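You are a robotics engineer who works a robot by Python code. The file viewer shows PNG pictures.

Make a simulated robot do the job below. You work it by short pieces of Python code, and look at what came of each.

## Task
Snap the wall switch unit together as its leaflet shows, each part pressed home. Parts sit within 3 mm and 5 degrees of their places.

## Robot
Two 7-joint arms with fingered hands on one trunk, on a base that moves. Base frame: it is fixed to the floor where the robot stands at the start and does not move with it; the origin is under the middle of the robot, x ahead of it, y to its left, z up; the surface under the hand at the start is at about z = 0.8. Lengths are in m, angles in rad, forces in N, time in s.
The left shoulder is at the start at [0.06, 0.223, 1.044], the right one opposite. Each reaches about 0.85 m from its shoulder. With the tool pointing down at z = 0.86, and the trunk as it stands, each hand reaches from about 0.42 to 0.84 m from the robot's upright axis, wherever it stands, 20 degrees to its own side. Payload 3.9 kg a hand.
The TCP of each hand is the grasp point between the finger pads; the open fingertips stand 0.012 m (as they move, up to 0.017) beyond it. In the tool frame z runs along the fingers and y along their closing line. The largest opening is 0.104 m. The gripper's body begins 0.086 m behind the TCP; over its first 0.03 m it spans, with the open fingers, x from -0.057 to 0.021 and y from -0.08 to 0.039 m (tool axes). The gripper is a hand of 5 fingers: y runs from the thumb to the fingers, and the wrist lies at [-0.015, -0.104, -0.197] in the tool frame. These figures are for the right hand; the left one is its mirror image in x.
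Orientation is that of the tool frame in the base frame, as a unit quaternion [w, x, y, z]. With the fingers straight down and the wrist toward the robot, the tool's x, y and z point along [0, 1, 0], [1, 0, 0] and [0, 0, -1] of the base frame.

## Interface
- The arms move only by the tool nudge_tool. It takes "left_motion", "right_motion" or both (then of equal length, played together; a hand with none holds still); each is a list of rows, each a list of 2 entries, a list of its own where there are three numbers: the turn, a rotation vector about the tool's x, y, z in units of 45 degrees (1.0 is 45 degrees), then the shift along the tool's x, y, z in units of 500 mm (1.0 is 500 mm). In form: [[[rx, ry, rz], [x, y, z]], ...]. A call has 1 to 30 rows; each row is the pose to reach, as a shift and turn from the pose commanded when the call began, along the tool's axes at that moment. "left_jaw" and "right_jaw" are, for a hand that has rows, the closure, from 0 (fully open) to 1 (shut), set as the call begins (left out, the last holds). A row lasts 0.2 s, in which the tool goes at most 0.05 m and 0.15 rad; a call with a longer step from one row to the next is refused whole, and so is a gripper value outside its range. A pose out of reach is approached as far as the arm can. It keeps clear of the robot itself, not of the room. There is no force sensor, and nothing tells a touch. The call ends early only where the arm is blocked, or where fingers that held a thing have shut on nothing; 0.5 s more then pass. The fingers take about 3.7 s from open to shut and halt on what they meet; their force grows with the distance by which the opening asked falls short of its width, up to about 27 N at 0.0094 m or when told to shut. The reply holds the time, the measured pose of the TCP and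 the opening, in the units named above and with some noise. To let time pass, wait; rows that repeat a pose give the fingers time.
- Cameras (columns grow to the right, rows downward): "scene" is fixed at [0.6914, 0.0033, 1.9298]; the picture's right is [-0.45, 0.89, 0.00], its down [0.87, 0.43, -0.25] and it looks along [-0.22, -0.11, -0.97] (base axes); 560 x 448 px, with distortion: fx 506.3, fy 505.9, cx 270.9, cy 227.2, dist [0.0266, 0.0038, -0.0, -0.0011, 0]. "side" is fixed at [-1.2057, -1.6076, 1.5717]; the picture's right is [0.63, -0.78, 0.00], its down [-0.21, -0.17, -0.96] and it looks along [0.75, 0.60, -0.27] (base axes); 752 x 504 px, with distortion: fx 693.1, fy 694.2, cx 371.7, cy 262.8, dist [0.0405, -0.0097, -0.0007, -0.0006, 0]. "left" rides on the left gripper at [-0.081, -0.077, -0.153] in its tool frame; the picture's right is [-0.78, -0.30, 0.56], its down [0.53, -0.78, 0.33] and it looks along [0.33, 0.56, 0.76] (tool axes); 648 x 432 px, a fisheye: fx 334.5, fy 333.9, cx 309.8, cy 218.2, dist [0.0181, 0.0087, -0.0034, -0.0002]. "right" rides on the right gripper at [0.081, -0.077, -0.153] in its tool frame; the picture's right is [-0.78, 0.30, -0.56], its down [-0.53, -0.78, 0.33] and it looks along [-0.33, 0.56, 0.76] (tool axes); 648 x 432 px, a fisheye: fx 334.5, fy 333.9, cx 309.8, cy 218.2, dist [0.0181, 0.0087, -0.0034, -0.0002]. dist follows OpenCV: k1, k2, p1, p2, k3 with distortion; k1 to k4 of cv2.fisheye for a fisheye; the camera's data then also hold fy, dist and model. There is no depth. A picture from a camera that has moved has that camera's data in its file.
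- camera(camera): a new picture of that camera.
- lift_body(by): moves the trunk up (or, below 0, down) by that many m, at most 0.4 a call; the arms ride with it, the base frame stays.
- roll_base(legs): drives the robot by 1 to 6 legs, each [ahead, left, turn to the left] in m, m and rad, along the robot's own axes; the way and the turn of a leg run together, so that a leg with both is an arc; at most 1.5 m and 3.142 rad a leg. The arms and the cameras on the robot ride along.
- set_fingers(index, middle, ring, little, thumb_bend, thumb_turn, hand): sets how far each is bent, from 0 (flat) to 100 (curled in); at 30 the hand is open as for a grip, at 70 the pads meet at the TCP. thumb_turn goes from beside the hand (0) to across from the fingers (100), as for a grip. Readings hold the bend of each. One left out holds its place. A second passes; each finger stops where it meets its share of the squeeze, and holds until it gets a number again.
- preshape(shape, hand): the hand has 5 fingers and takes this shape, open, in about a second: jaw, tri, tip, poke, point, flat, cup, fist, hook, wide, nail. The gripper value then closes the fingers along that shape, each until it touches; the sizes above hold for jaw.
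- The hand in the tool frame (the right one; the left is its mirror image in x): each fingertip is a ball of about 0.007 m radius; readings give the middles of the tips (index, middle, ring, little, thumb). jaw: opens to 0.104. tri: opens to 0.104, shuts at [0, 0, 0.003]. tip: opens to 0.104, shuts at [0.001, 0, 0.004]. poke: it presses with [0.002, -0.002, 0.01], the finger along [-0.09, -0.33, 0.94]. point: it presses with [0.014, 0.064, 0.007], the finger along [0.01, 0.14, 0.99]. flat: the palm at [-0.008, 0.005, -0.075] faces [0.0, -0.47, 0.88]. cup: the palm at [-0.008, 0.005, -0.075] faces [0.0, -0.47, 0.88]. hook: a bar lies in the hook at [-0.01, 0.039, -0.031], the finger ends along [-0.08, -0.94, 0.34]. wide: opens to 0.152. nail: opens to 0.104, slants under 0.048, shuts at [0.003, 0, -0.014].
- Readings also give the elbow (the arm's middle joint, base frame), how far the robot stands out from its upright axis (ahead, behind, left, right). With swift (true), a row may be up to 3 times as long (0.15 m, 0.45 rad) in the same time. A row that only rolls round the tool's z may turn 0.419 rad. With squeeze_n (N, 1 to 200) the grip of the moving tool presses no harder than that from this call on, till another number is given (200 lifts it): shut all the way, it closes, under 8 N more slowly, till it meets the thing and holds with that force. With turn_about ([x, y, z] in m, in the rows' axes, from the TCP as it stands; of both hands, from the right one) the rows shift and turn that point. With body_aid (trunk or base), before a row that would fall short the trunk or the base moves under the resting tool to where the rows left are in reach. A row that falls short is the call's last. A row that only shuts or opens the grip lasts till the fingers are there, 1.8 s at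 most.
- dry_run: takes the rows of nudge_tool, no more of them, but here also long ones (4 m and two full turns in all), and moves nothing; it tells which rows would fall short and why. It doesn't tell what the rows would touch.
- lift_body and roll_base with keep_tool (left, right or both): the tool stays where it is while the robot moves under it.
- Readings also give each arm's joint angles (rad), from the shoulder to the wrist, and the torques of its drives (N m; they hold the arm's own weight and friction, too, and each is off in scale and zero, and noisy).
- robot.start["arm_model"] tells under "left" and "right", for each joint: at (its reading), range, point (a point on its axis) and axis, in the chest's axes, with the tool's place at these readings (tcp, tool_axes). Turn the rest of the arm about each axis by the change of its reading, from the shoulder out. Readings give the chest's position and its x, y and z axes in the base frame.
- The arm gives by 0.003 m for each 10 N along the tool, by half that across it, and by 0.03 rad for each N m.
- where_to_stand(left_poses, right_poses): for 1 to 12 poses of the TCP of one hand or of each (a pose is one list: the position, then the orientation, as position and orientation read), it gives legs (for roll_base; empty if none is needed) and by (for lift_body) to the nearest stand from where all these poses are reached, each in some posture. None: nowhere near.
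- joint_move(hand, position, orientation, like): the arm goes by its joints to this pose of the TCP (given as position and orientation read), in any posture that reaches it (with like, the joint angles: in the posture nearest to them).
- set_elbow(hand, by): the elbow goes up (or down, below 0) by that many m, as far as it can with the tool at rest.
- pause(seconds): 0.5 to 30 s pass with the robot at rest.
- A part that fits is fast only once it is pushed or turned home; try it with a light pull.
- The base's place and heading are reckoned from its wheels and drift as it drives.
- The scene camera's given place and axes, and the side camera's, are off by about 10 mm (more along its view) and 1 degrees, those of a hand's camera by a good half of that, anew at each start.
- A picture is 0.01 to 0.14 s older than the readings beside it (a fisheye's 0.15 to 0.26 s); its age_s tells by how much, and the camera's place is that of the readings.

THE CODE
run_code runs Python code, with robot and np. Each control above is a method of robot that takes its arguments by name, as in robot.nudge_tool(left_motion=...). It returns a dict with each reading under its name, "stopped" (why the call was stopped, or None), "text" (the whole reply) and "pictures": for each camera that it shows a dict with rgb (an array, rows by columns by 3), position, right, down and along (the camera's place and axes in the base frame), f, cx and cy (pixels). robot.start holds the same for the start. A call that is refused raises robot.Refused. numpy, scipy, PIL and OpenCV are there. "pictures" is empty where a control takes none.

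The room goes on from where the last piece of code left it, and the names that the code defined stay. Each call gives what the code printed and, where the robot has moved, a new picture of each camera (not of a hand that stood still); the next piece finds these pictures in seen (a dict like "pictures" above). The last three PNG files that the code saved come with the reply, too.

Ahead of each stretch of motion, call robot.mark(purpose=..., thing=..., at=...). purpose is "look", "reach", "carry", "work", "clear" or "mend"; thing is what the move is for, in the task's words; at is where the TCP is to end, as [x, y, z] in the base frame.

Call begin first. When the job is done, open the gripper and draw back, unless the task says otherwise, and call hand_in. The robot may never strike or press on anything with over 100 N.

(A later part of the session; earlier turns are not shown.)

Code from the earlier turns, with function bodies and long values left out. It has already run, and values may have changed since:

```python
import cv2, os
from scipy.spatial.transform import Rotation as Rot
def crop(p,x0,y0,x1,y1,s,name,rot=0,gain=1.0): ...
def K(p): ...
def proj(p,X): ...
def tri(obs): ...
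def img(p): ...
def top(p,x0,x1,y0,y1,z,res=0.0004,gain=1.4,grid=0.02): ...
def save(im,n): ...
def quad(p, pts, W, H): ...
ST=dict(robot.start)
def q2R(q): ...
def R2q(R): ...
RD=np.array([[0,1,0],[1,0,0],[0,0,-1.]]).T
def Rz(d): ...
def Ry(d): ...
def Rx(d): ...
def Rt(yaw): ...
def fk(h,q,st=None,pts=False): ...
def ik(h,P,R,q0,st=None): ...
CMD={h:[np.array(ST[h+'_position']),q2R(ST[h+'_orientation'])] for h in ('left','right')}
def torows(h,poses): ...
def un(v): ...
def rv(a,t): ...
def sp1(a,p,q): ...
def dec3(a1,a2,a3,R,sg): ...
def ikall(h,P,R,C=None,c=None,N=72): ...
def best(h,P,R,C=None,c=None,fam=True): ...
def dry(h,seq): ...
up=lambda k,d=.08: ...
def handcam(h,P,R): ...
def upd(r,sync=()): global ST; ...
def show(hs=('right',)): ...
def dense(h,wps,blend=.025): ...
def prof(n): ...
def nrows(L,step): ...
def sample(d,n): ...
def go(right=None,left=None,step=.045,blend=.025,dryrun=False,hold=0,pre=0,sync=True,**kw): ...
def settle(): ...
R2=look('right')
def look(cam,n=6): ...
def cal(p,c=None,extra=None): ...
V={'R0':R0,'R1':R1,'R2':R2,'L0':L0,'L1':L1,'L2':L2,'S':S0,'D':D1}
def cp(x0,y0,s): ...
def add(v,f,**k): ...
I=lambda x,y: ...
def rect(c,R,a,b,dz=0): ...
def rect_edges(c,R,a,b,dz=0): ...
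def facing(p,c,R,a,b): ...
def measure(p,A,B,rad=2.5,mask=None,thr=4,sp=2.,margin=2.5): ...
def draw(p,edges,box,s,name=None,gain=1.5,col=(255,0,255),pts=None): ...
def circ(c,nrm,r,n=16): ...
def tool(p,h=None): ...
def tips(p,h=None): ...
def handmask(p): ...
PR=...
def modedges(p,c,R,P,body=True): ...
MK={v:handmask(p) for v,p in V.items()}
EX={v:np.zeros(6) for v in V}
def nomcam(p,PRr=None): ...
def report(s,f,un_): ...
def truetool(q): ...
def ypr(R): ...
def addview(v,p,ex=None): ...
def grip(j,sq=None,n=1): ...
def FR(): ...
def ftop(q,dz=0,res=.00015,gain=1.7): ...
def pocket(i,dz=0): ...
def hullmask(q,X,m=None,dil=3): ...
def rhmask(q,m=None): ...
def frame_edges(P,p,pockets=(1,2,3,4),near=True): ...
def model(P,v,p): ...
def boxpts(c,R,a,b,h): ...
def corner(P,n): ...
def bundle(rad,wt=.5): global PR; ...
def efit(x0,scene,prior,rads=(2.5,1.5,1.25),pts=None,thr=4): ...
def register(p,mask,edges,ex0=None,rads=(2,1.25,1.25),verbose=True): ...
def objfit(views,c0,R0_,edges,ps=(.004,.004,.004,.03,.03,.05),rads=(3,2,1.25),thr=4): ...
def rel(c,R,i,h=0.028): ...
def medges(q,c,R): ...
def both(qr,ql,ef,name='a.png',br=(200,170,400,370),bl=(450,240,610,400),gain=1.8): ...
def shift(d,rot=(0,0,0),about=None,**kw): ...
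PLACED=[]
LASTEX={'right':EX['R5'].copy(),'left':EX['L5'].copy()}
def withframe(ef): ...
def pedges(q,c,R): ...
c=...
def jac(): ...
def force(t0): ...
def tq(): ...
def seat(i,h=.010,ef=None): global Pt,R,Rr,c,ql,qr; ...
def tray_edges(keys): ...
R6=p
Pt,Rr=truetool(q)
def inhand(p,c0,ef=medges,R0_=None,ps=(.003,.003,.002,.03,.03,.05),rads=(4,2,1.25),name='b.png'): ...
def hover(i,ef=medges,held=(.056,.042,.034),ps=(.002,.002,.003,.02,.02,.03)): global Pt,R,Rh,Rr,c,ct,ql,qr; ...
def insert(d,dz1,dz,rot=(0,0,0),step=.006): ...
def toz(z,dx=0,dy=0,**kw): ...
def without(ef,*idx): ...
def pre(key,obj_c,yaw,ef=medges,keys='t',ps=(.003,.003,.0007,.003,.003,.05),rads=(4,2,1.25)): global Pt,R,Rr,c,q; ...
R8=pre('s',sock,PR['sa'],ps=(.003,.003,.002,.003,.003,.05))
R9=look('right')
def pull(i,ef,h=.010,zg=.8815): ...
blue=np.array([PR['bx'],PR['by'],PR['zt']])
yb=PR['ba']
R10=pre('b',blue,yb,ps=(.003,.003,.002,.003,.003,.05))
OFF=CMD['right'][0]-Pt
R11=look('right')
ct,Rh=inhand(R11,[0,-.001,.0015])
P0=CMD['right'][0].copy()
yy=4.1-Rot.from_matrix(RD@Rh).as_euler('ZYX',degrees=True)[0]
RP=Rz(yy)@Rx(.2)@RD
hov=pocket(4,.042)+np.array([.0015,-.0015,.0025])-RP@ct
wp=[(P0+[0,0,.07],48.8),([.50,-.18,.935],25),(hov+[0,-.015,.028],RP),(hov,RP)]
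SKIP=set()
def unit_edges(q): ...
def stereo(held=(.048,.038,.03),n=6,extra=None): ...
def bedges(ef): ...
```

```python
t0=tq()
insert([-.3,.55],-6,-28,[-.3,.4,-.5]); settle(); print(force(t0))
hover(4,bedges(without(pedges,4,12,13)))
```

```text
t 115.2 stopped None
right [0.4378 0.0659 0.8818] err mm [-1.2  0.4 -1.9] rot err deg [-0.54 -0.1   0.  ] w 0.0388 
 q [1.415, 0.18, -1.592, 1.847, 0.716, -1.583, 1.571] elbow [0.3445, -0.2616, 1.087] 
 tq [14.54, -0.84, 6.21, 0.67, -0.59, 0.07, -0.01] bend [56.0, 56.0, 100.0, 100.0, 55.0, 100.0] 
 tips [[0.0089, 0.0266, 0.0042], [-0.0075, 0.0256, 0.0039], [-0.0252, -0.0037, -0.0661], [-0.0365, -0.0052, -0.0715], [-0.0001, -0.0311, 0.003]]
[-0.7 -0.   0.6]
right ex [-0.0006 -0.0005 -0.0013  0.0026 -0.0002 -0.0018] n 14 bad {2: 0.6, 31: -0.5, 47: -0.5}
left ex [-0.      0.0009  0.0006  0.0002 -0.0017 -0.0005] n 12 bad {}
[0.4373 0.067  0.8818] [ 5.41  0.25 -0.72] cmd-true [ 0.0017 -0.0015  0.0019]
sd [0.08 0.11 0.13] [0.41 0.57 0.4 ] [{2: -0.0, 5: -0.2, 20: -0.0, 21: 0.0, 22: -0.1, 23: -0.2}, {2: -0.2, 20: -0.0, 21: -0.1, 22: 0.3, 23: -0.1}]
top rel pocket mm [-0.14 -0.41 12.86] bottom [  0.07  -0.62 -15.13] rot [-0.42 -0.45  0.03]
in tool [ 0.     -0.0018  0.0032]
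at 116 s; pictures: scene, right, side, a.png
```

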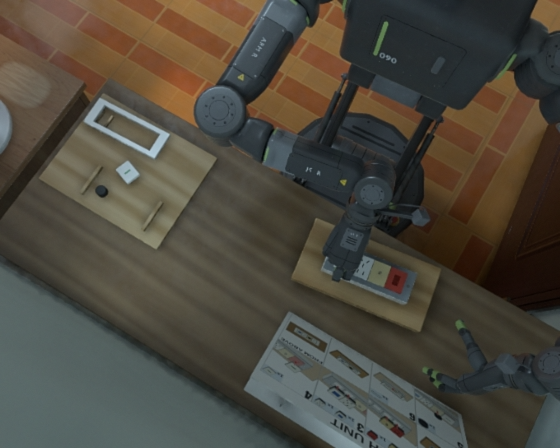

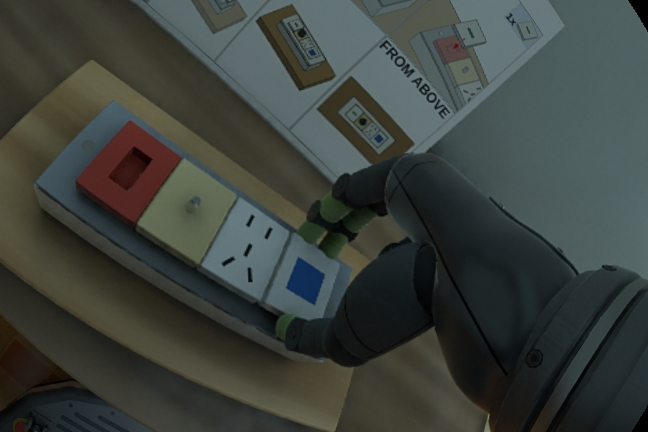

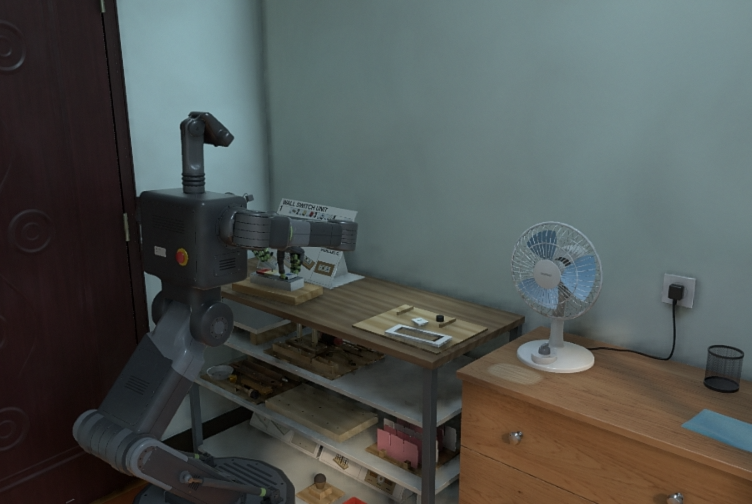

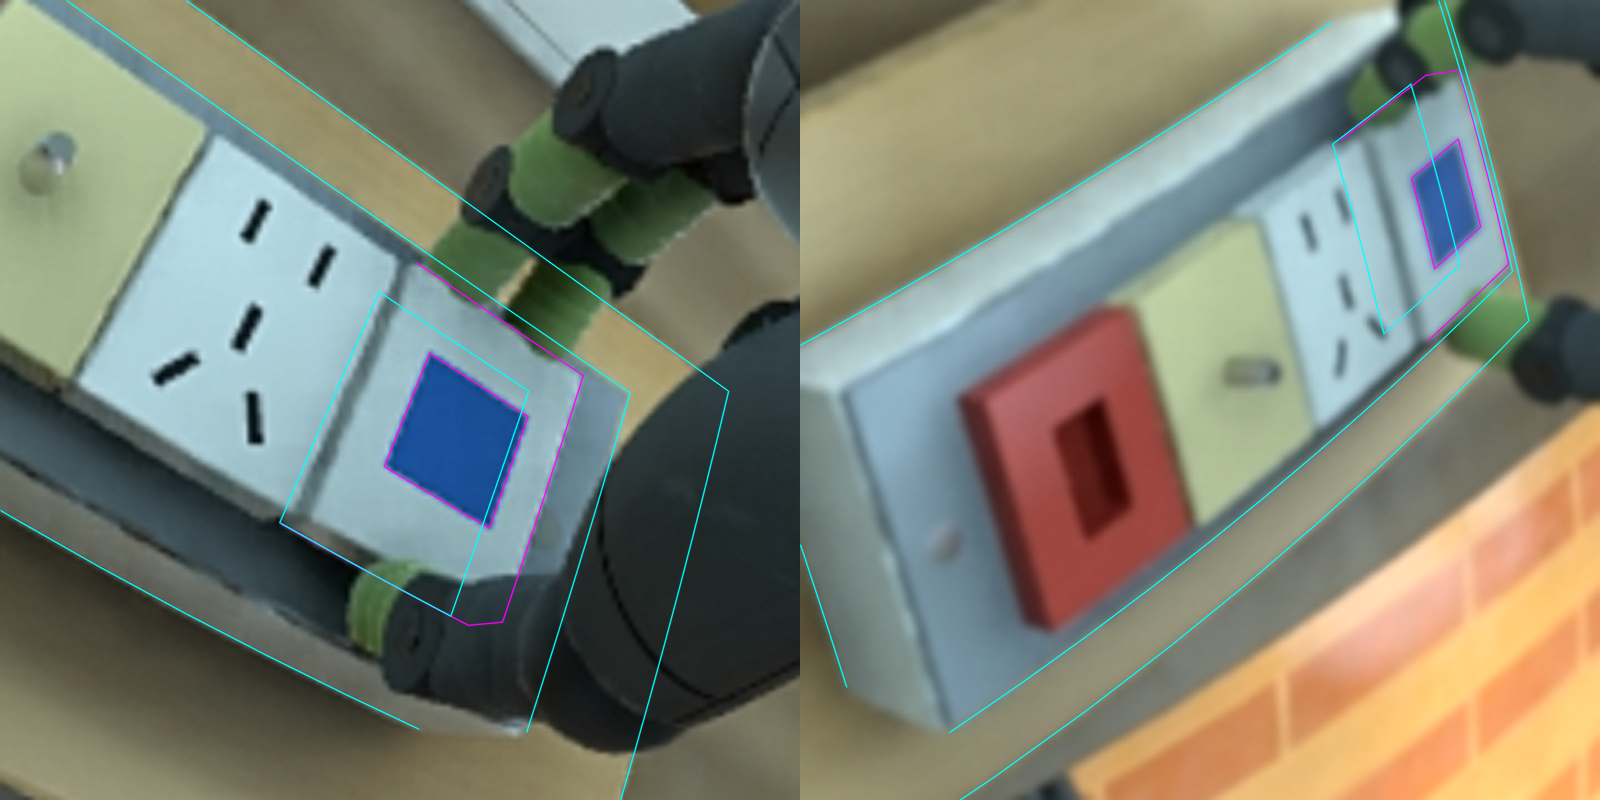

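```python
robot.mark(purpose='work',thing='blue module',at=pocket(4,.013).tolist())
t0=tq()
shift([0,.3,-10],step=.003); settle(); print(force(t0))
hover(4,bedges(without(pedges,4,12,13)))
```

```text
t 117.1 stopped None
right [0.4378 0.066  0.879 ] err mm [-1.2  0.2  5.3] rot err deg [-0.11 -0.49 -0.08] w 0.0389 
 q [1.421, 0.18, -1.607, 1.843, 0.709, -1.566, 1.583] elbow [0.3445, -0.2616, 1.087] 
 tq [9.48, 0.73, 2.27, -0.33, 0.44, 0.02, -0.07] bend [56.0, 56.0, 100.0, 100.0, 55.0, 100.0] 
 tips [[0.0081, 0.0247, 0.0042], [-0.0092, 0.0248, 0.004], [-0.0252, -0.0037, -0.0661], [-0.0365, -0.0052, -0.0715], [0.0003, -0.0317, 0.0025]]
[  1.8   0.7 -13. ]
right ex [ 0.0001 -0.001  -0.0009  0.0016  0.0003 -0.0025] n 13 bad {0: 0.6, 31: -0.5, 39: 0.6}
left ex [-0.0007 -0.0001  0.0006 -0.0002 -0.0021 -0.0013] n 12 bad {37: 0.5}
[0.4378 0.0679 0.8791] [ 5.41 -0.14 -0.42] cmd-true [ 0.0012 -0.002  -0.0054]
sd [0.08 0.11 0.13] [0.39 0.54 0.41] [{2: -0.0, 5: -0.1, 20: -0.1, 21: -0.0, 22: -0.3, 23: -0.1}, {2: 0.1, 20: 0.0, 21: -0.0, 22: 0.1, 23: 0.0}]
top rel pocket mm [ 0.03 -0.   10.12] bottom [  0.41  -0.08 -17.88] rot [-0.15 -0.79  0.2 ]
in tool [-0.0004 -0.0022  0.0032]
at 118 s; pictures: scene, side, a.png
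```

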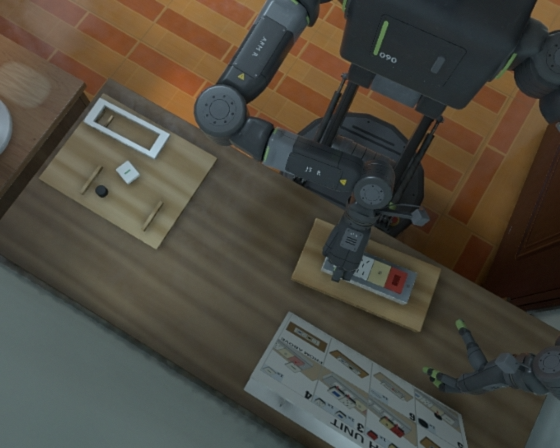

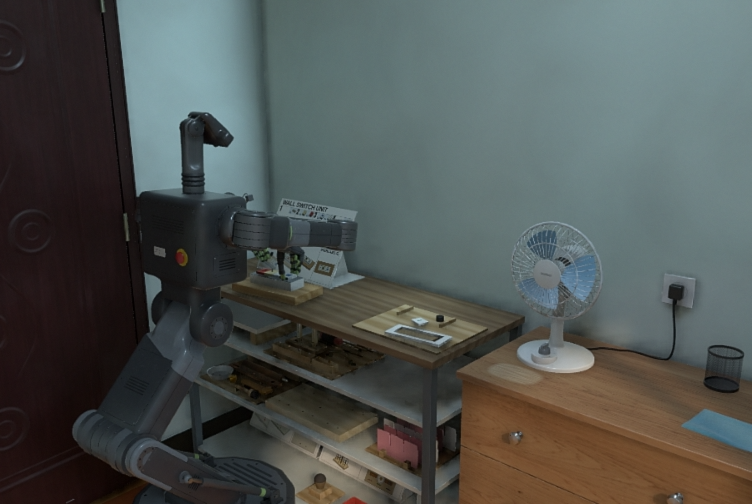

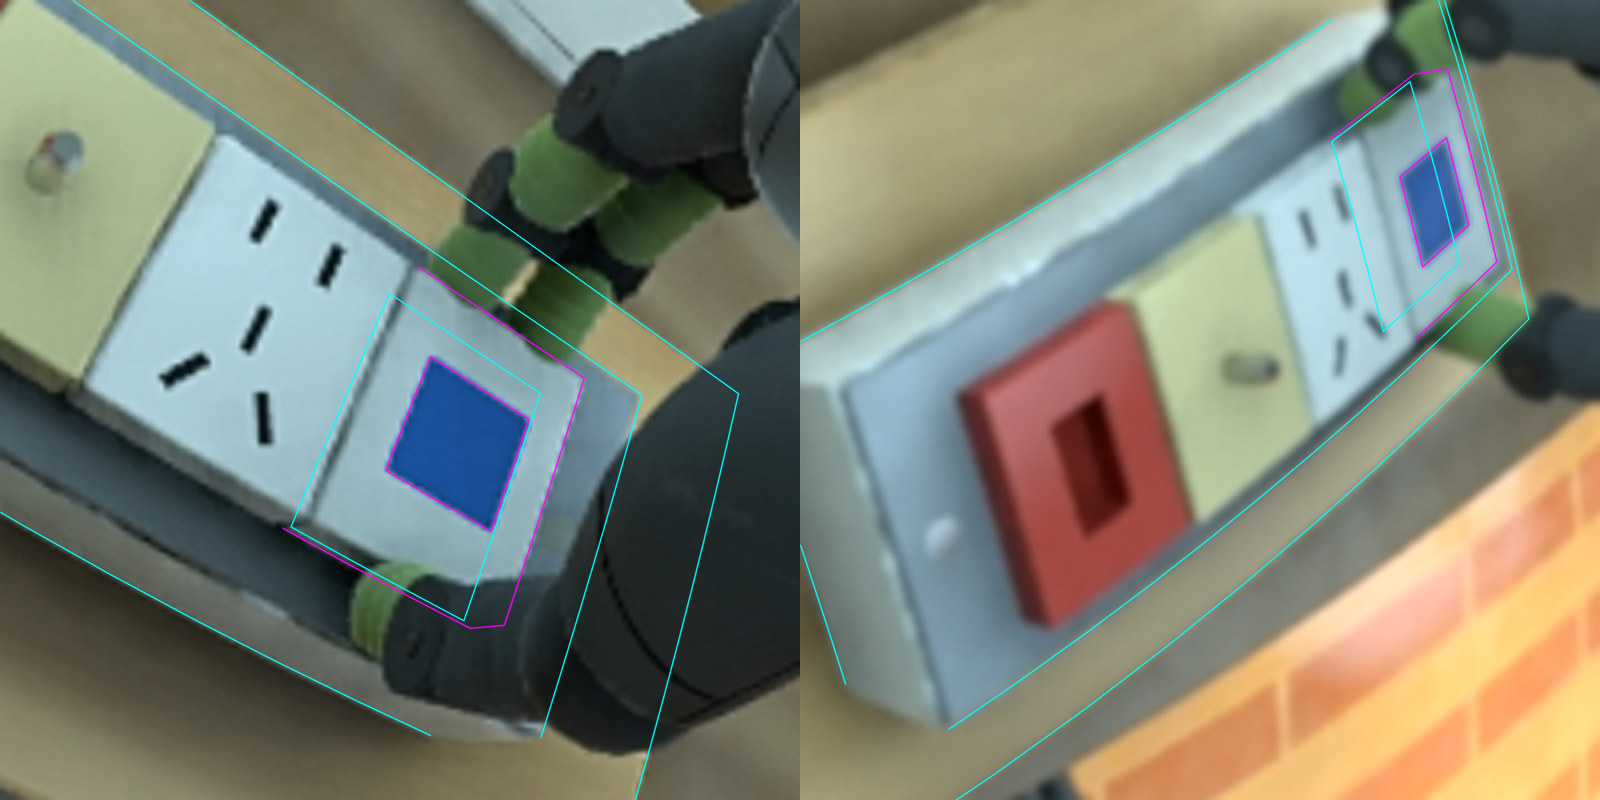

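```python
shift([0,0,10],step=.004,hold=2); print(force(t0))
hover(4,bedges(without(pedges,4,12,13)))
```

```text
t 118.9 stopped None
right [0.4372 0.0657 0.8804] err mm [-1.8 -0.1 -3.3] rot err deg [-0.7  -0.11 -0.08] w 0.0381 
 q [1.422, 0.176, -1.6, 1.845, 0.721, -1.578, 1.578] elbow [0.3436, -0.2582, 1.0859] 
 tq [17.36, -1.37, 8.54, 0.74, -1.14, 0.1, 0.05] bend [55.0, 56.0, 100.0, 100.0, 55.0, 100.0] 
 tips [[0.0089, 0.0264, 0.0041], [-0.0092, 0.0248, 0.004], [-0.0252, -0.0037, -0.0661], [-0.0365, -0.0052, -0.0715], [-0.0004, -0.0306, 0.0027]]
[0.5 0.1 5.2]
right ex [-0.0011  0.     -0.0012  0.0009  0.0001 -0.0019] n 14 bad {0: 0.7, 2: 0.9, 31: -0.5}
left ex [-0.0005  0.0009  0.0001 -0.0003 -0.0011 -0.0007] n 12 bad {37: 0.5}
[0.4374 0.0676 0.8799] [ 5.43  0.37 -0.75] cmd-true [ 0.0016 -0.0018  0.0038]
sd [0.08 0.12 0.14] [0.41 0.57 0.43] [{2: -0.1, 5: -0.1, 20: -0.1, 21: 0.0, 22: -0.4, 23: -0.2}, {2: 0.3, 20: -0.1, 21: -0.0, 22: 0.3, 23: 0.1}]
top rel pocket mm [ 0.02 -0.13 10.09] bottom [  0.42  -0.21 -17.91] rot [-0.18 -0.83  0.28]
in tool [-0.0003 -0.0017  0.0041]
at 119 s; pictures: scene, side, a.png
```

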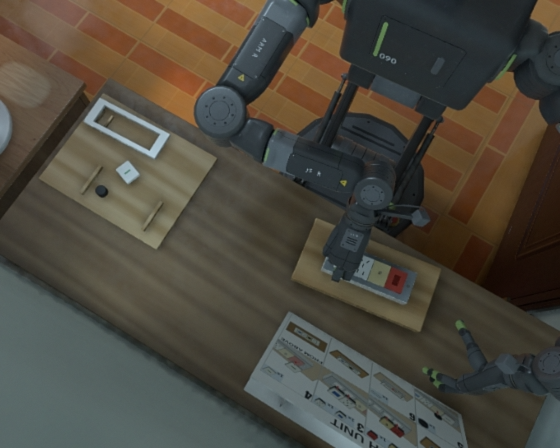

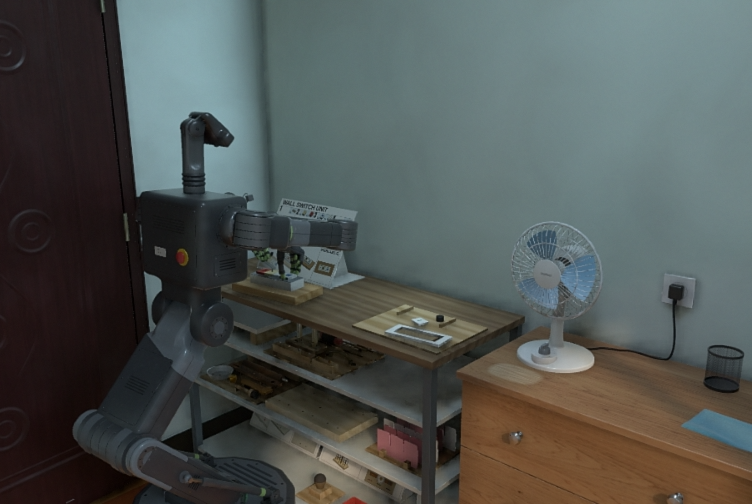

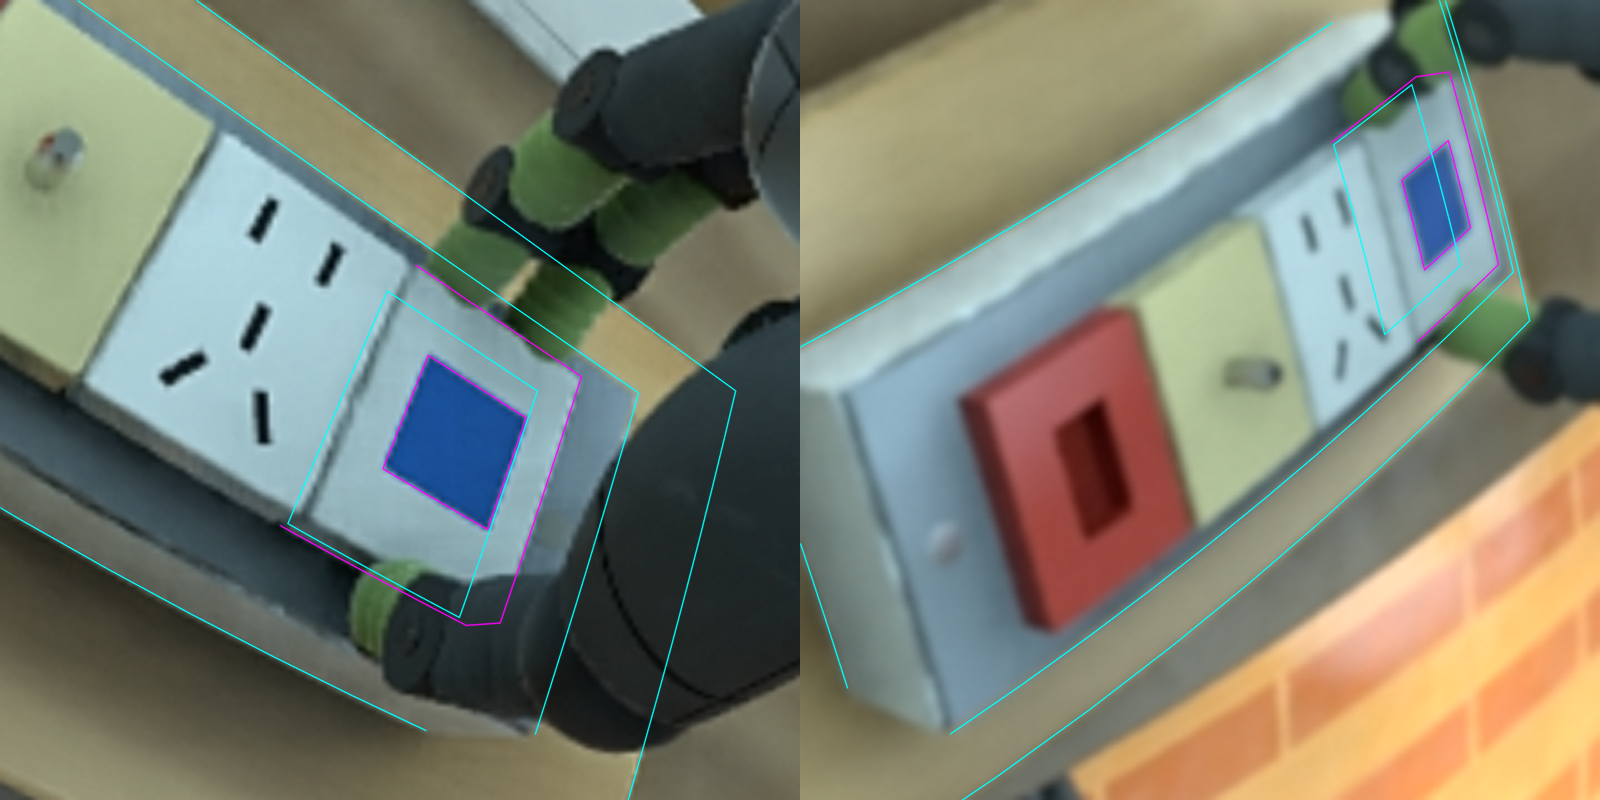

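```python
PLACED.append((4,.010))
Q={v:cal(V[v],extra=EX[v]) for v in('R0','R1','R4','S3')}; QM={v:MK[v] for v in Q}
for v,p,k in(('R10',R10,'bt'),('R11',R11,'t'),('R8',R8,'t'),('R9',R9,'t'),('R6',R6,'rbt'),('R2',R2,'rybt')):
    QM[v]=handmask(p); Q[v]=register(p,QM[v],tray_edges(k),EX.get(v),rads=(3,2,1.25))
# rocker corners
f0=cp(70,140,4);f2=cp(60,100,3.4);f10=cp(100,100,3.4)
K4=[tri([(Q['R0'],f0(*a)),(Q['R2'],f2(*b)),(Q['R10'],f10(*d))]) for a,b,d in[((768,524),(611,973),(367,827)),((691,597),(509,842),(174,801)),((793,717),(325,982),(157,1068)),((866,639),(445,1119),(353,1078))]]
for k in K4: print(k)
ims=[]
for v in('R0','R1','R4','R10','R11','R2'):
    u=proj(Q[v],np.array([.468,-.465,.815])).astype(int); im=cv2.copyMakeBorder(img(Q[v]),80,80,80,80,0)[u[1]+15:u[1]+145,u[0]+15:u[0]+145]
    ims.append(cv2.resize(im,None,fx=4,fy=4,interpolation=cv2.INTER_CUBIC)*230/im.max())
save(np.vstack([np.hstack(ims[:3]),np.hstack(ims[3:])]),'a.png')
D4=look('side',20); crop(D4,375,300,465,355,15,'b.png',0,1.1)
```

```text
right ex [-0.0005 -0.0013  0.0001  0.0018  0.0001  0.0016] n 11 bad {}
right ex [ 0.001  -0.0011 -0.0002  0.0008  0.0011  0.0014] n 2 bad {}
right ex [ 0.0002  0.0012 -0.0016 -0.0036  0.0012 -0.0026] n 3 bad {}
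right ex [-0.0001  0.0014 -0.0005 -0.0021  0.0001  0.    ] n 3 bad {}
right ex [ 0.0005 -0.0012 -0.0018 -0.0014  0.0008  0.0016] n 7 bad {}
right ex [-0.0005 -0.0027 -0.001  -0.0076  0.01    0.0173] n 20 bad {0: 0.6}
(array([ 0.4902, -0.4566,  0.8185]), [array([ 0.1, -0.1]), array([0.1, 0.6]), array([-0.9, -0.4])])
(array([ 0.4582, -0.4434,  0.8189]), [array([ 0.1, -0.1]), array([-0.3, -0.1]), array([ 0.2, -0.2])])
(array([ 0.4405, -0.4857,  0.8192]), [array([ 0.2, -0.2]), array([-0.3,  0.7]), array([-1. , -0.9])])
(array([ 0.4718, -0.4979,  0.8221]), [array([ 0.3, -0.2]), array([-0.2,  0.7]), array([-1.1, -0.8])])
at 119 s; pictures: a.png, b.png
```

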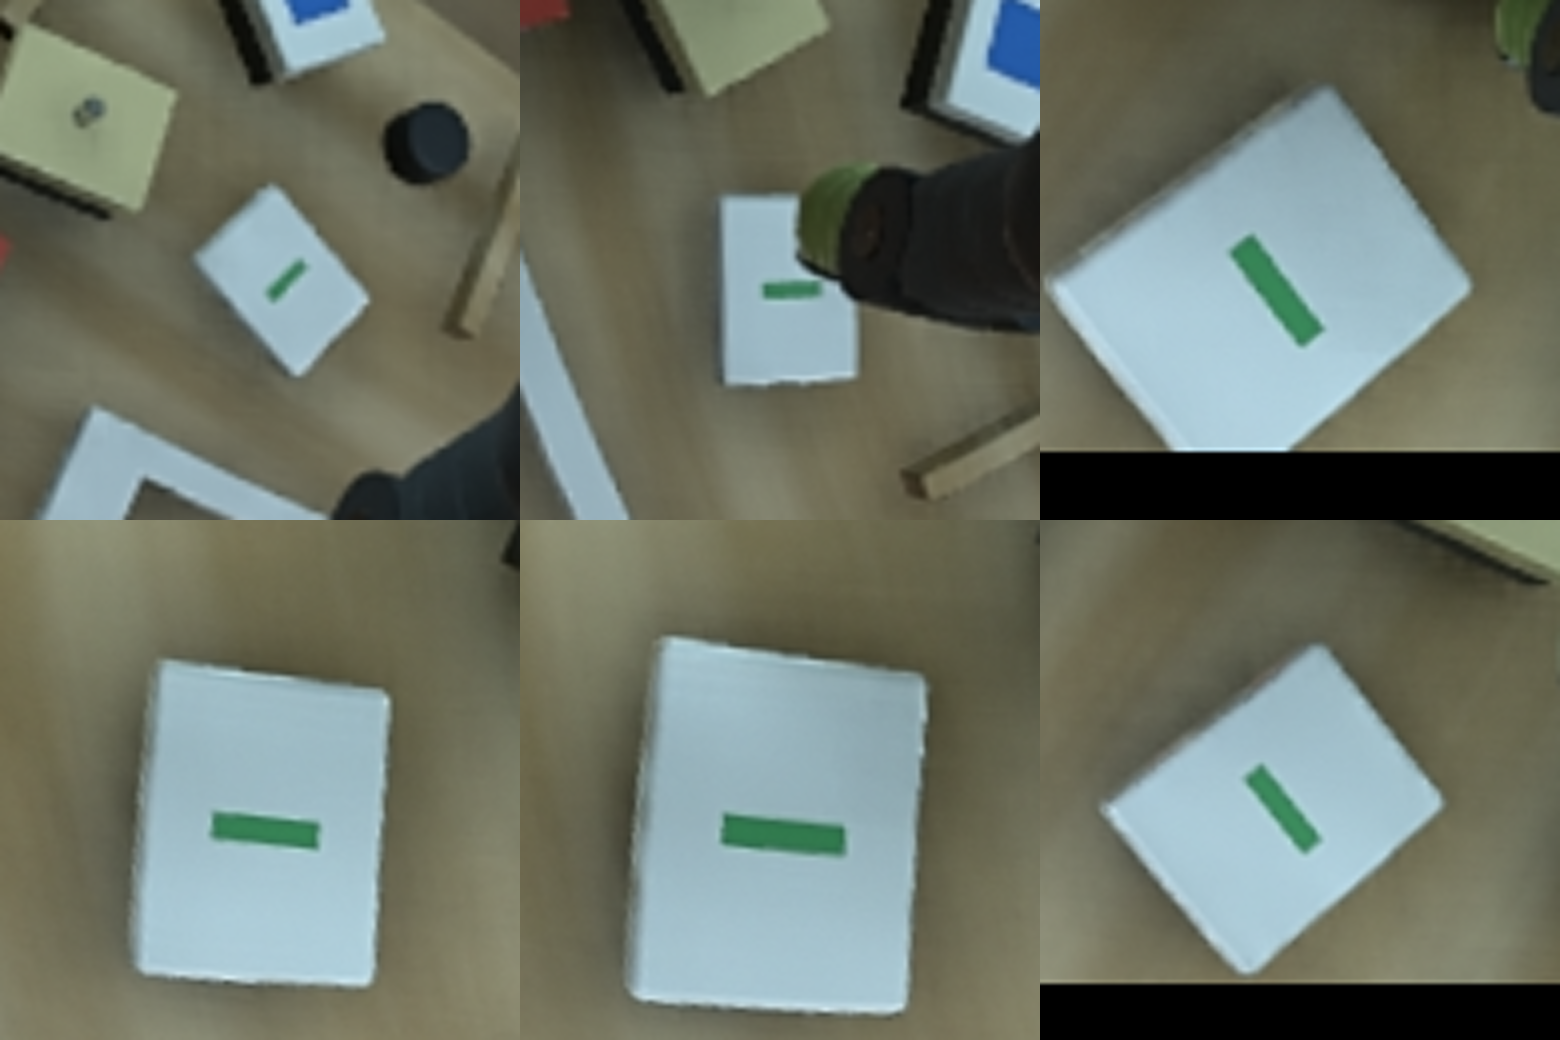

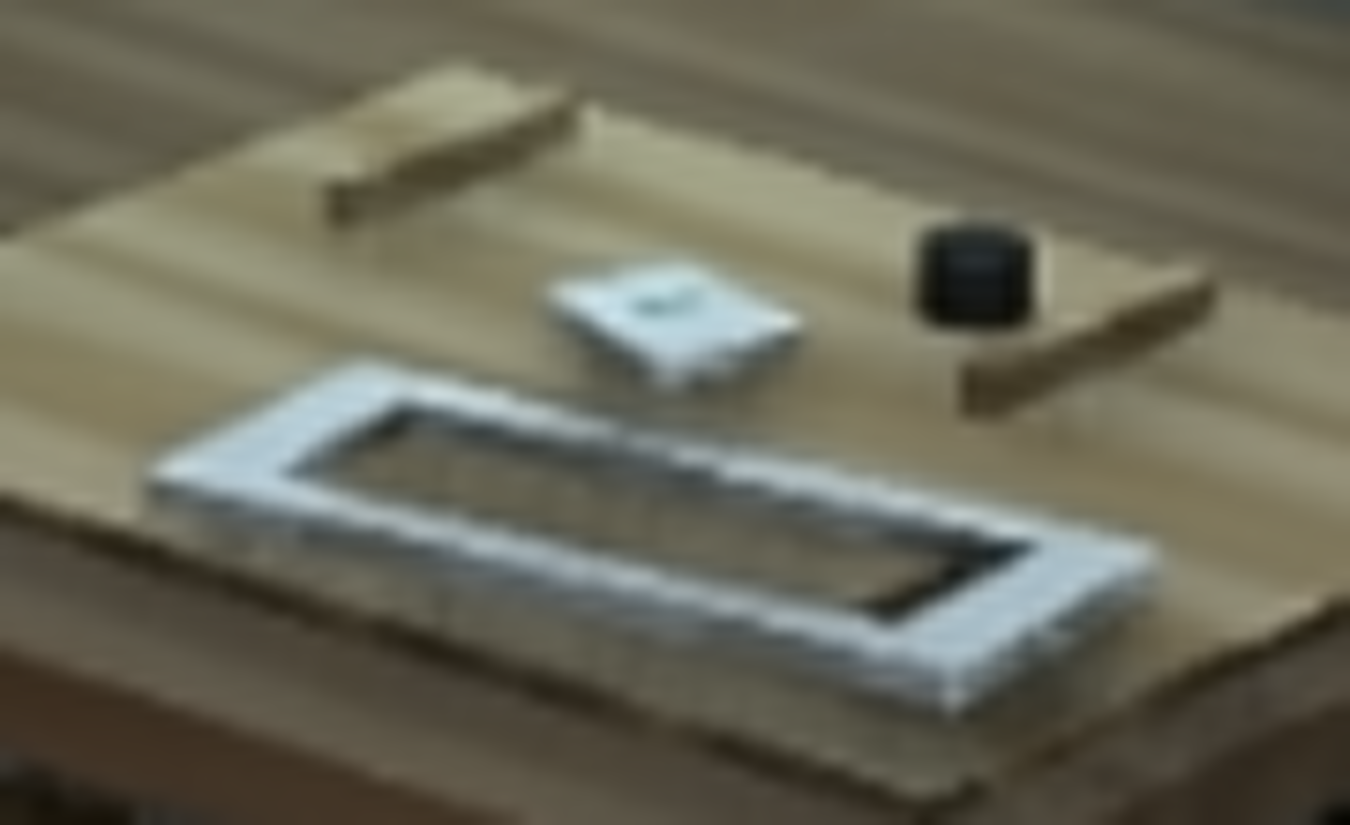

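```python
DM=dict(kl=.0445,kw=.0345,kt=.005,gl=.0155,gw=.0036,nr=.012,nh=.017,cl=.194,cw=.072,ct=.008,il=.152,iw=.048)
def slab(q,c,R,a,b,t):
    fc=facing(q,c,R,a,b)
    return rect_edges(c,R,a,b,-.0003)+rect_edges(c,R,a,b,-t),[f<-.01 for f in fc]+[f>.01 for f in fc]
def kedges(q,c,R,D=None):
    D=D or DM; E,U=slab(q,c,R,D['kl'],D['kw'],D['kt'])
    return E+rect_edges(c,R,D['gw'],D['gl'],.0002),U+[q['cam'] in('right','left')]*4
def cedges(q,c,R,D=None):
    D=D or DM; E,U=slab(q,c,R,D['cw'],D['cl'],D['ct']); fc=facing(q,c,R,D['iw'],D['il'])
    return E+rect_edges(c,R,D['iw'],D['il'],-.0003)+rect_edges(c,R,D['iw'],D['il'],-D['ct']),U+[f>.01 for f in fc]+[f<-.01 for f in fc]
def nedges(q,c,R,D=None,n=10):
    D=D or DM; v=R.T@(q['position']-c); a0=np.arctan2(v[1],v[0]); h=np.arccos(min(1,D['nr']/np.hypot(v[0],v[1])))
    pt=lambda a,z,k=1:c+R@np.array([k*D['nr']*np.cos(a),k*D['nr']*np.sin(a),z]); E=[]
    for a in np.linspace(a0+h,a0+2*np.pi-h,n+2)[1:-1]:
        t=R@np.array([-np.sin(a),np.cos(a),0])*3.8*np.linalg.norm(v)/q['f']/max(.5,np.linalg.norm(np.cross(un(v),[-np.sin(a),np.cos(a),0]))); E.append((pt(a,-.0004)-t,pt(a,-.0004)+t))
    for a in np.linspace(a0-h,a0+h,n+2)[1:-1]:
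        t=R@np.array([-np.sin(a),np.cos(a),0])*3.8*np.linalg.norm(v)/q['f']/max(.5,np.linalg.norm(np.cross(un(v),[-np.sin(a),np.cos(a),0]))); E.append((pt(a,-D['nh'])-t,pt(a,-D['nh'])+t))
    for a in(a0-h,a0+h): E.append((pt(a,0),pt(a,-D['nh'])))
    return E,[True]*len(E)
def shapefit(vs,c0,R0_,ef,keys,ps,ks,rads=(3,2,1.25)):
    def ob(x): return c0+x[:3],Rot.from_rotvec(x[3:6]).as_matrix()@R0_,{**DM,**{k:DM[k]+x[6+i] for i,k in enumerate(keys)}}
    n0=6+len(keys)
    def sc(x):
        out=[]
        for j,v in enumerate(vs):
            q=dict(Q[v]); q['position']=q['position']+x[n0+3*j:n0+3*j+3]; out.append((q,*ef(q,*ob(x)),QM[v]))
        return out
    x,sd,rep=efit(np.zeros(n0+3*len(vs)),sc,lambda x:x/np.r_[ps,ks,[.0005]*(3*len(vs))],rads)
    c,R,D=ob(x); print(c,Rot.from_matrix(R).as_euler('ZYX',degrees=True),{k:round(D[k]*1000,2) for k in keys},'sd',(sd[:n0]*1000).round(2))
    print([(v,{k:a for k,a in r.items() if abs(a)>.5},len(r)) for v,r in zip(vs,rep)]); DM.update(D); return c,R
rk=shapefit(['R0','R1','R4','R10','R11'],np.array([.465,-.471,.8195]),Rz(67),kedges,['kl','kw','kt','gl','gw'],[.003]*3+[.05]*3,[.002]*5)
kn0=tri([(Q['R0'],f0(932,480)),(Q['R10'],f10(635,975)),(Q['R9'],(91,400))]);print(kn0)
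kn=shapefit(['R0','R10','R8','R9'],kn0[0],np.eye(3),nedges,['nr','nh'],[.003]*3+[.001]*3,[.002,.004])
cv_=shapefit(['R0','R1','R4','R10','R6','R8','R9','S3'],np.array([.371,-.531,.821]),Rz(-1.5)@Rx(-3),cedges,['cl','cw','ct','il','iw'],[.004]*3+[.05]*3,[.003]*5,rads=(4,3,2,1.25))
ims=[]
for v,b in(('R4',(0,150,282,432)),('R6',(250,250,532,432)),('R9',(30,250,312,432)),('R9',(250,250,532,432))):
    E,U=cedges(Q[v],*cv_);e,u=nedges(Q[v],*kn);e2,u2=kedges(Q[v],*rk); ims.append(draw(Q[v],[a for a,b_ in zip(E+e+e2,U+u+u2) if b_],b,3))
ims[1]=np.vstack([ims[1],np.zeros((300,846,3))])
save(np.vstack([np.hstack(ims[:2]),np.hstack(ims[2:])]),'a.png')
```

```text
[ 0.4646 -0.4707  0.8214] [67.5029 -0.6268 -1.9092] {'kl': np.float64(45.77), 'kw': np.float64(34.63), 'kt': np.float64(1.77), 'gl': np.float64(15.85), 'gw': np.float64(3.97)} sd [ 0.38  0.29  1.05 11.75 16.02  3.52  0.27  0.3   0.61  0.16  0.08]
[('R0', {}, 6), ('R1', {}, 6), ('R4', {}, 8), ('R10', {}, 6), ('R11', {}, 8)]
(array([ 0.5322, -0.5024,  0.8191]), [array([ 0.4, -0.3]), array([-1.2,  0.6]), array([-1. ,  0.2])])
[ 0.531  -0.5019  0.8221] [ 0.     -0.0365 -0.0209] {'nr': np.float64(12.58), 'nh': np.float64(14.17)} sd [0.29 0.27 0.67 0.98 0.96 1.   0.05 0.23]
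[('R0', {}, 20), ('R10', {}, 22), ('R8', {10: 0.9, 11: 1.2}, 19), ('R9', {10: 1.4}, 19)]
[ 0.3692 -0.5296  0.8211] [-1.0733 -1.6415 -1.9769] {'cl': np.float64(193.97), 'cw': np.float64(71.32), 'ct': np.float64(8.05), 'il': np.float64(152.77), 'iw': np.float64(48.7)} sd [0.21 0.27 0.41 2.5  3.29 1.27 0.43 0.18 0.18 0.4  0.16]
[('R0', {}, 6), ('R1', {15: -1.4}, 6), ('R4', {}, 5), ('R10', {}, 4), ('R6', {}, 7), ('R8', {}, 4), ('R9', {}, 6), ('S3', {4: 1.0, 14: -1.3}, 8)]
at 119 s; pictures: a.png
```

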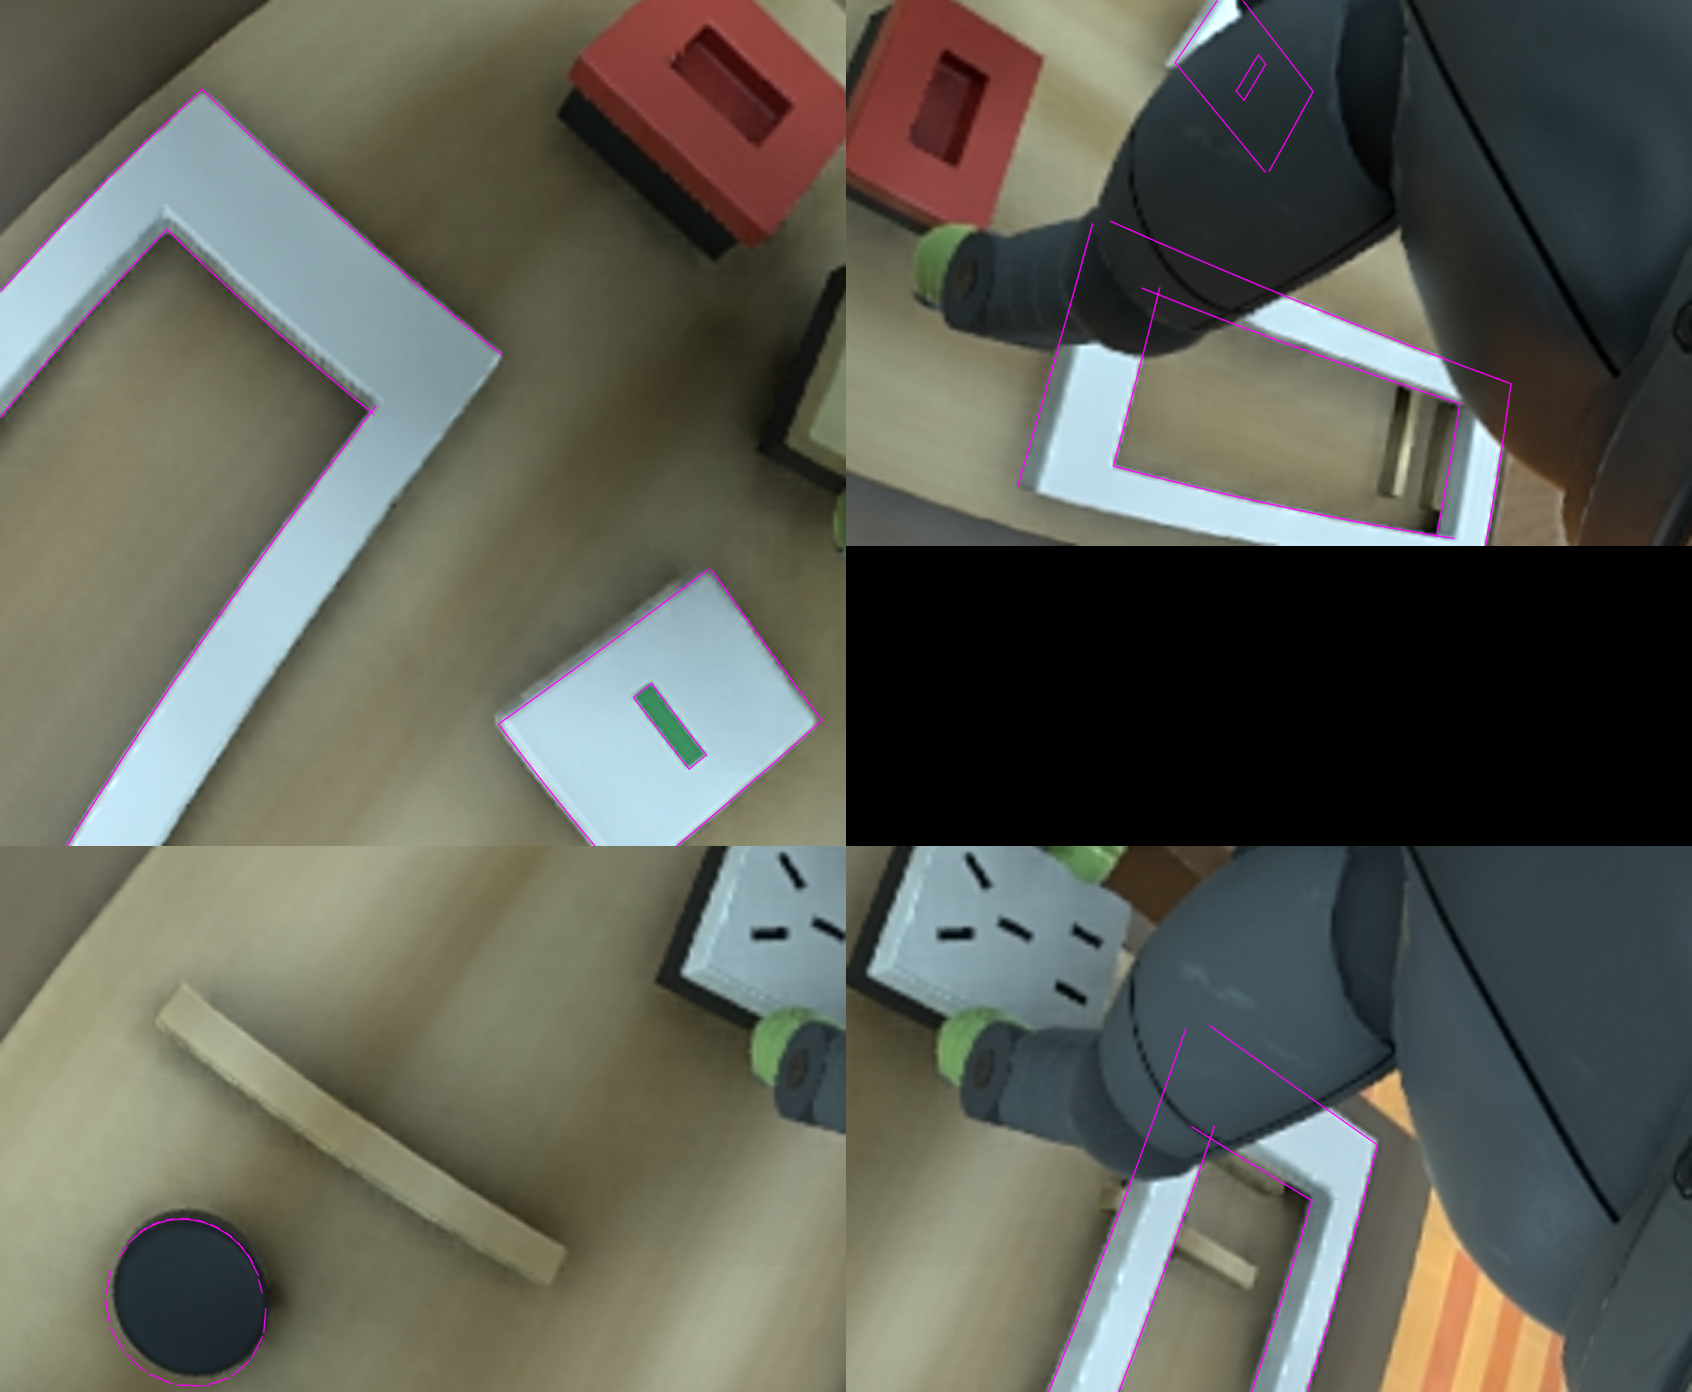

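```python
DM['kt']=.005; DM['kl']=.0452; DM['kw']=.0345
rock=np.array([.4648,-.4707,.8205]); yk=67.5
P0=CMD['right'][0].copy()
wp=[(P0+[0,0,.045],CMD['right'][1]),([.47,-.2,.92],35),(rock+[0,0,.07],yk),(rock+[0,0,.028],yk)]
print(dry('right',wp+[(rock,yk),(rock+[0,0,.1],yk),(pocket(1,.07),4),(pocket(1,.015),4)]))
robot.mark(purpose='clear',thing='blue module',at=pocket(4,.06).tolist())
grip(.44,200)
robot.mark(purpose='reach',thing='rocker',at=rock.tolist())
go(right=wp,blend=.015,step=.042,sync=False); settle()
R12=pre('k',rock,yk,kedges,ps=(.003,.003,.002,.02,.02,.05))
```

```text
every row is in reach
t 120.5 stopped None
right [0.4376 0.0656 0.8815] err mm [-1.4 -0.2 -2.2] rot err deg [-0.54 -0.1  -0.08] w 0.0586 
 q [1.426, 0.178, -1.599, 1.847, 0.723, -1.578, 1.576] elbow [0.3459, -0.2589, 1.0876] 
 tq [14.71, 0.0, 6.12, 0.79, -0.63, 0.03, 0.03] bend [48.0, 48.0, 96.0, 97.0, 47.0, 100.0] 
 tips [[0.0088, 0.0359, 0.0042], [-0.009, 0.0358, 0.0042], [-0.0257, -0.0051, -0.0571], [-0.0379, -0.0078, -0.0627], [0.0, -0.0361, 0.0033]]
t 125.4 stopped None
right [ 0.4642 -0.4714  0.8501] err mm [-0.6 -0.7  1.6] rot err deg [-0.36 -0.05  0.01] w 0.0586 
 q [1.281, 1.244, -1.428, 1.166, 2.194, -1.211, -1.452] elbow [0.1456, -0.5296, 1.1142] 
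 tq [11.74, 7.81, 6.0, 0.14, 0.5, 0.14, 0.04] bend [48.0, 48.0, 95.0, 97.0, 47.0, 100.0] 
 tips [[0.0088, 0.0359, 0.0042], [-0.009, 0.0358, 0.0042], [-0.0251, -0.0067, -0.055], [-0.0368, -0.0077, -0.0625], [0.0, -0.0361, 0.0033]]
sd [0.58 0.26 1.03] [0.69 0.8  0.47] [{2: 0.2, 3: 0.0, 4: 0.2, 5: -1.4, 9: 0.0, 11: -0.2}]
tool [ 0.4636 -0.4698  0.8492] [67.37  0.34 -0.27] cmd-true [ 0.0012 -0.0009 -0.0007] 
obj [ 0.466  -0.4705  0.8192] [68.3347 -0.1184  1.4226] in tool [-0.0023  0.0005  0.0301]
at 126 s; pictures: scene, right, side, a.png
```

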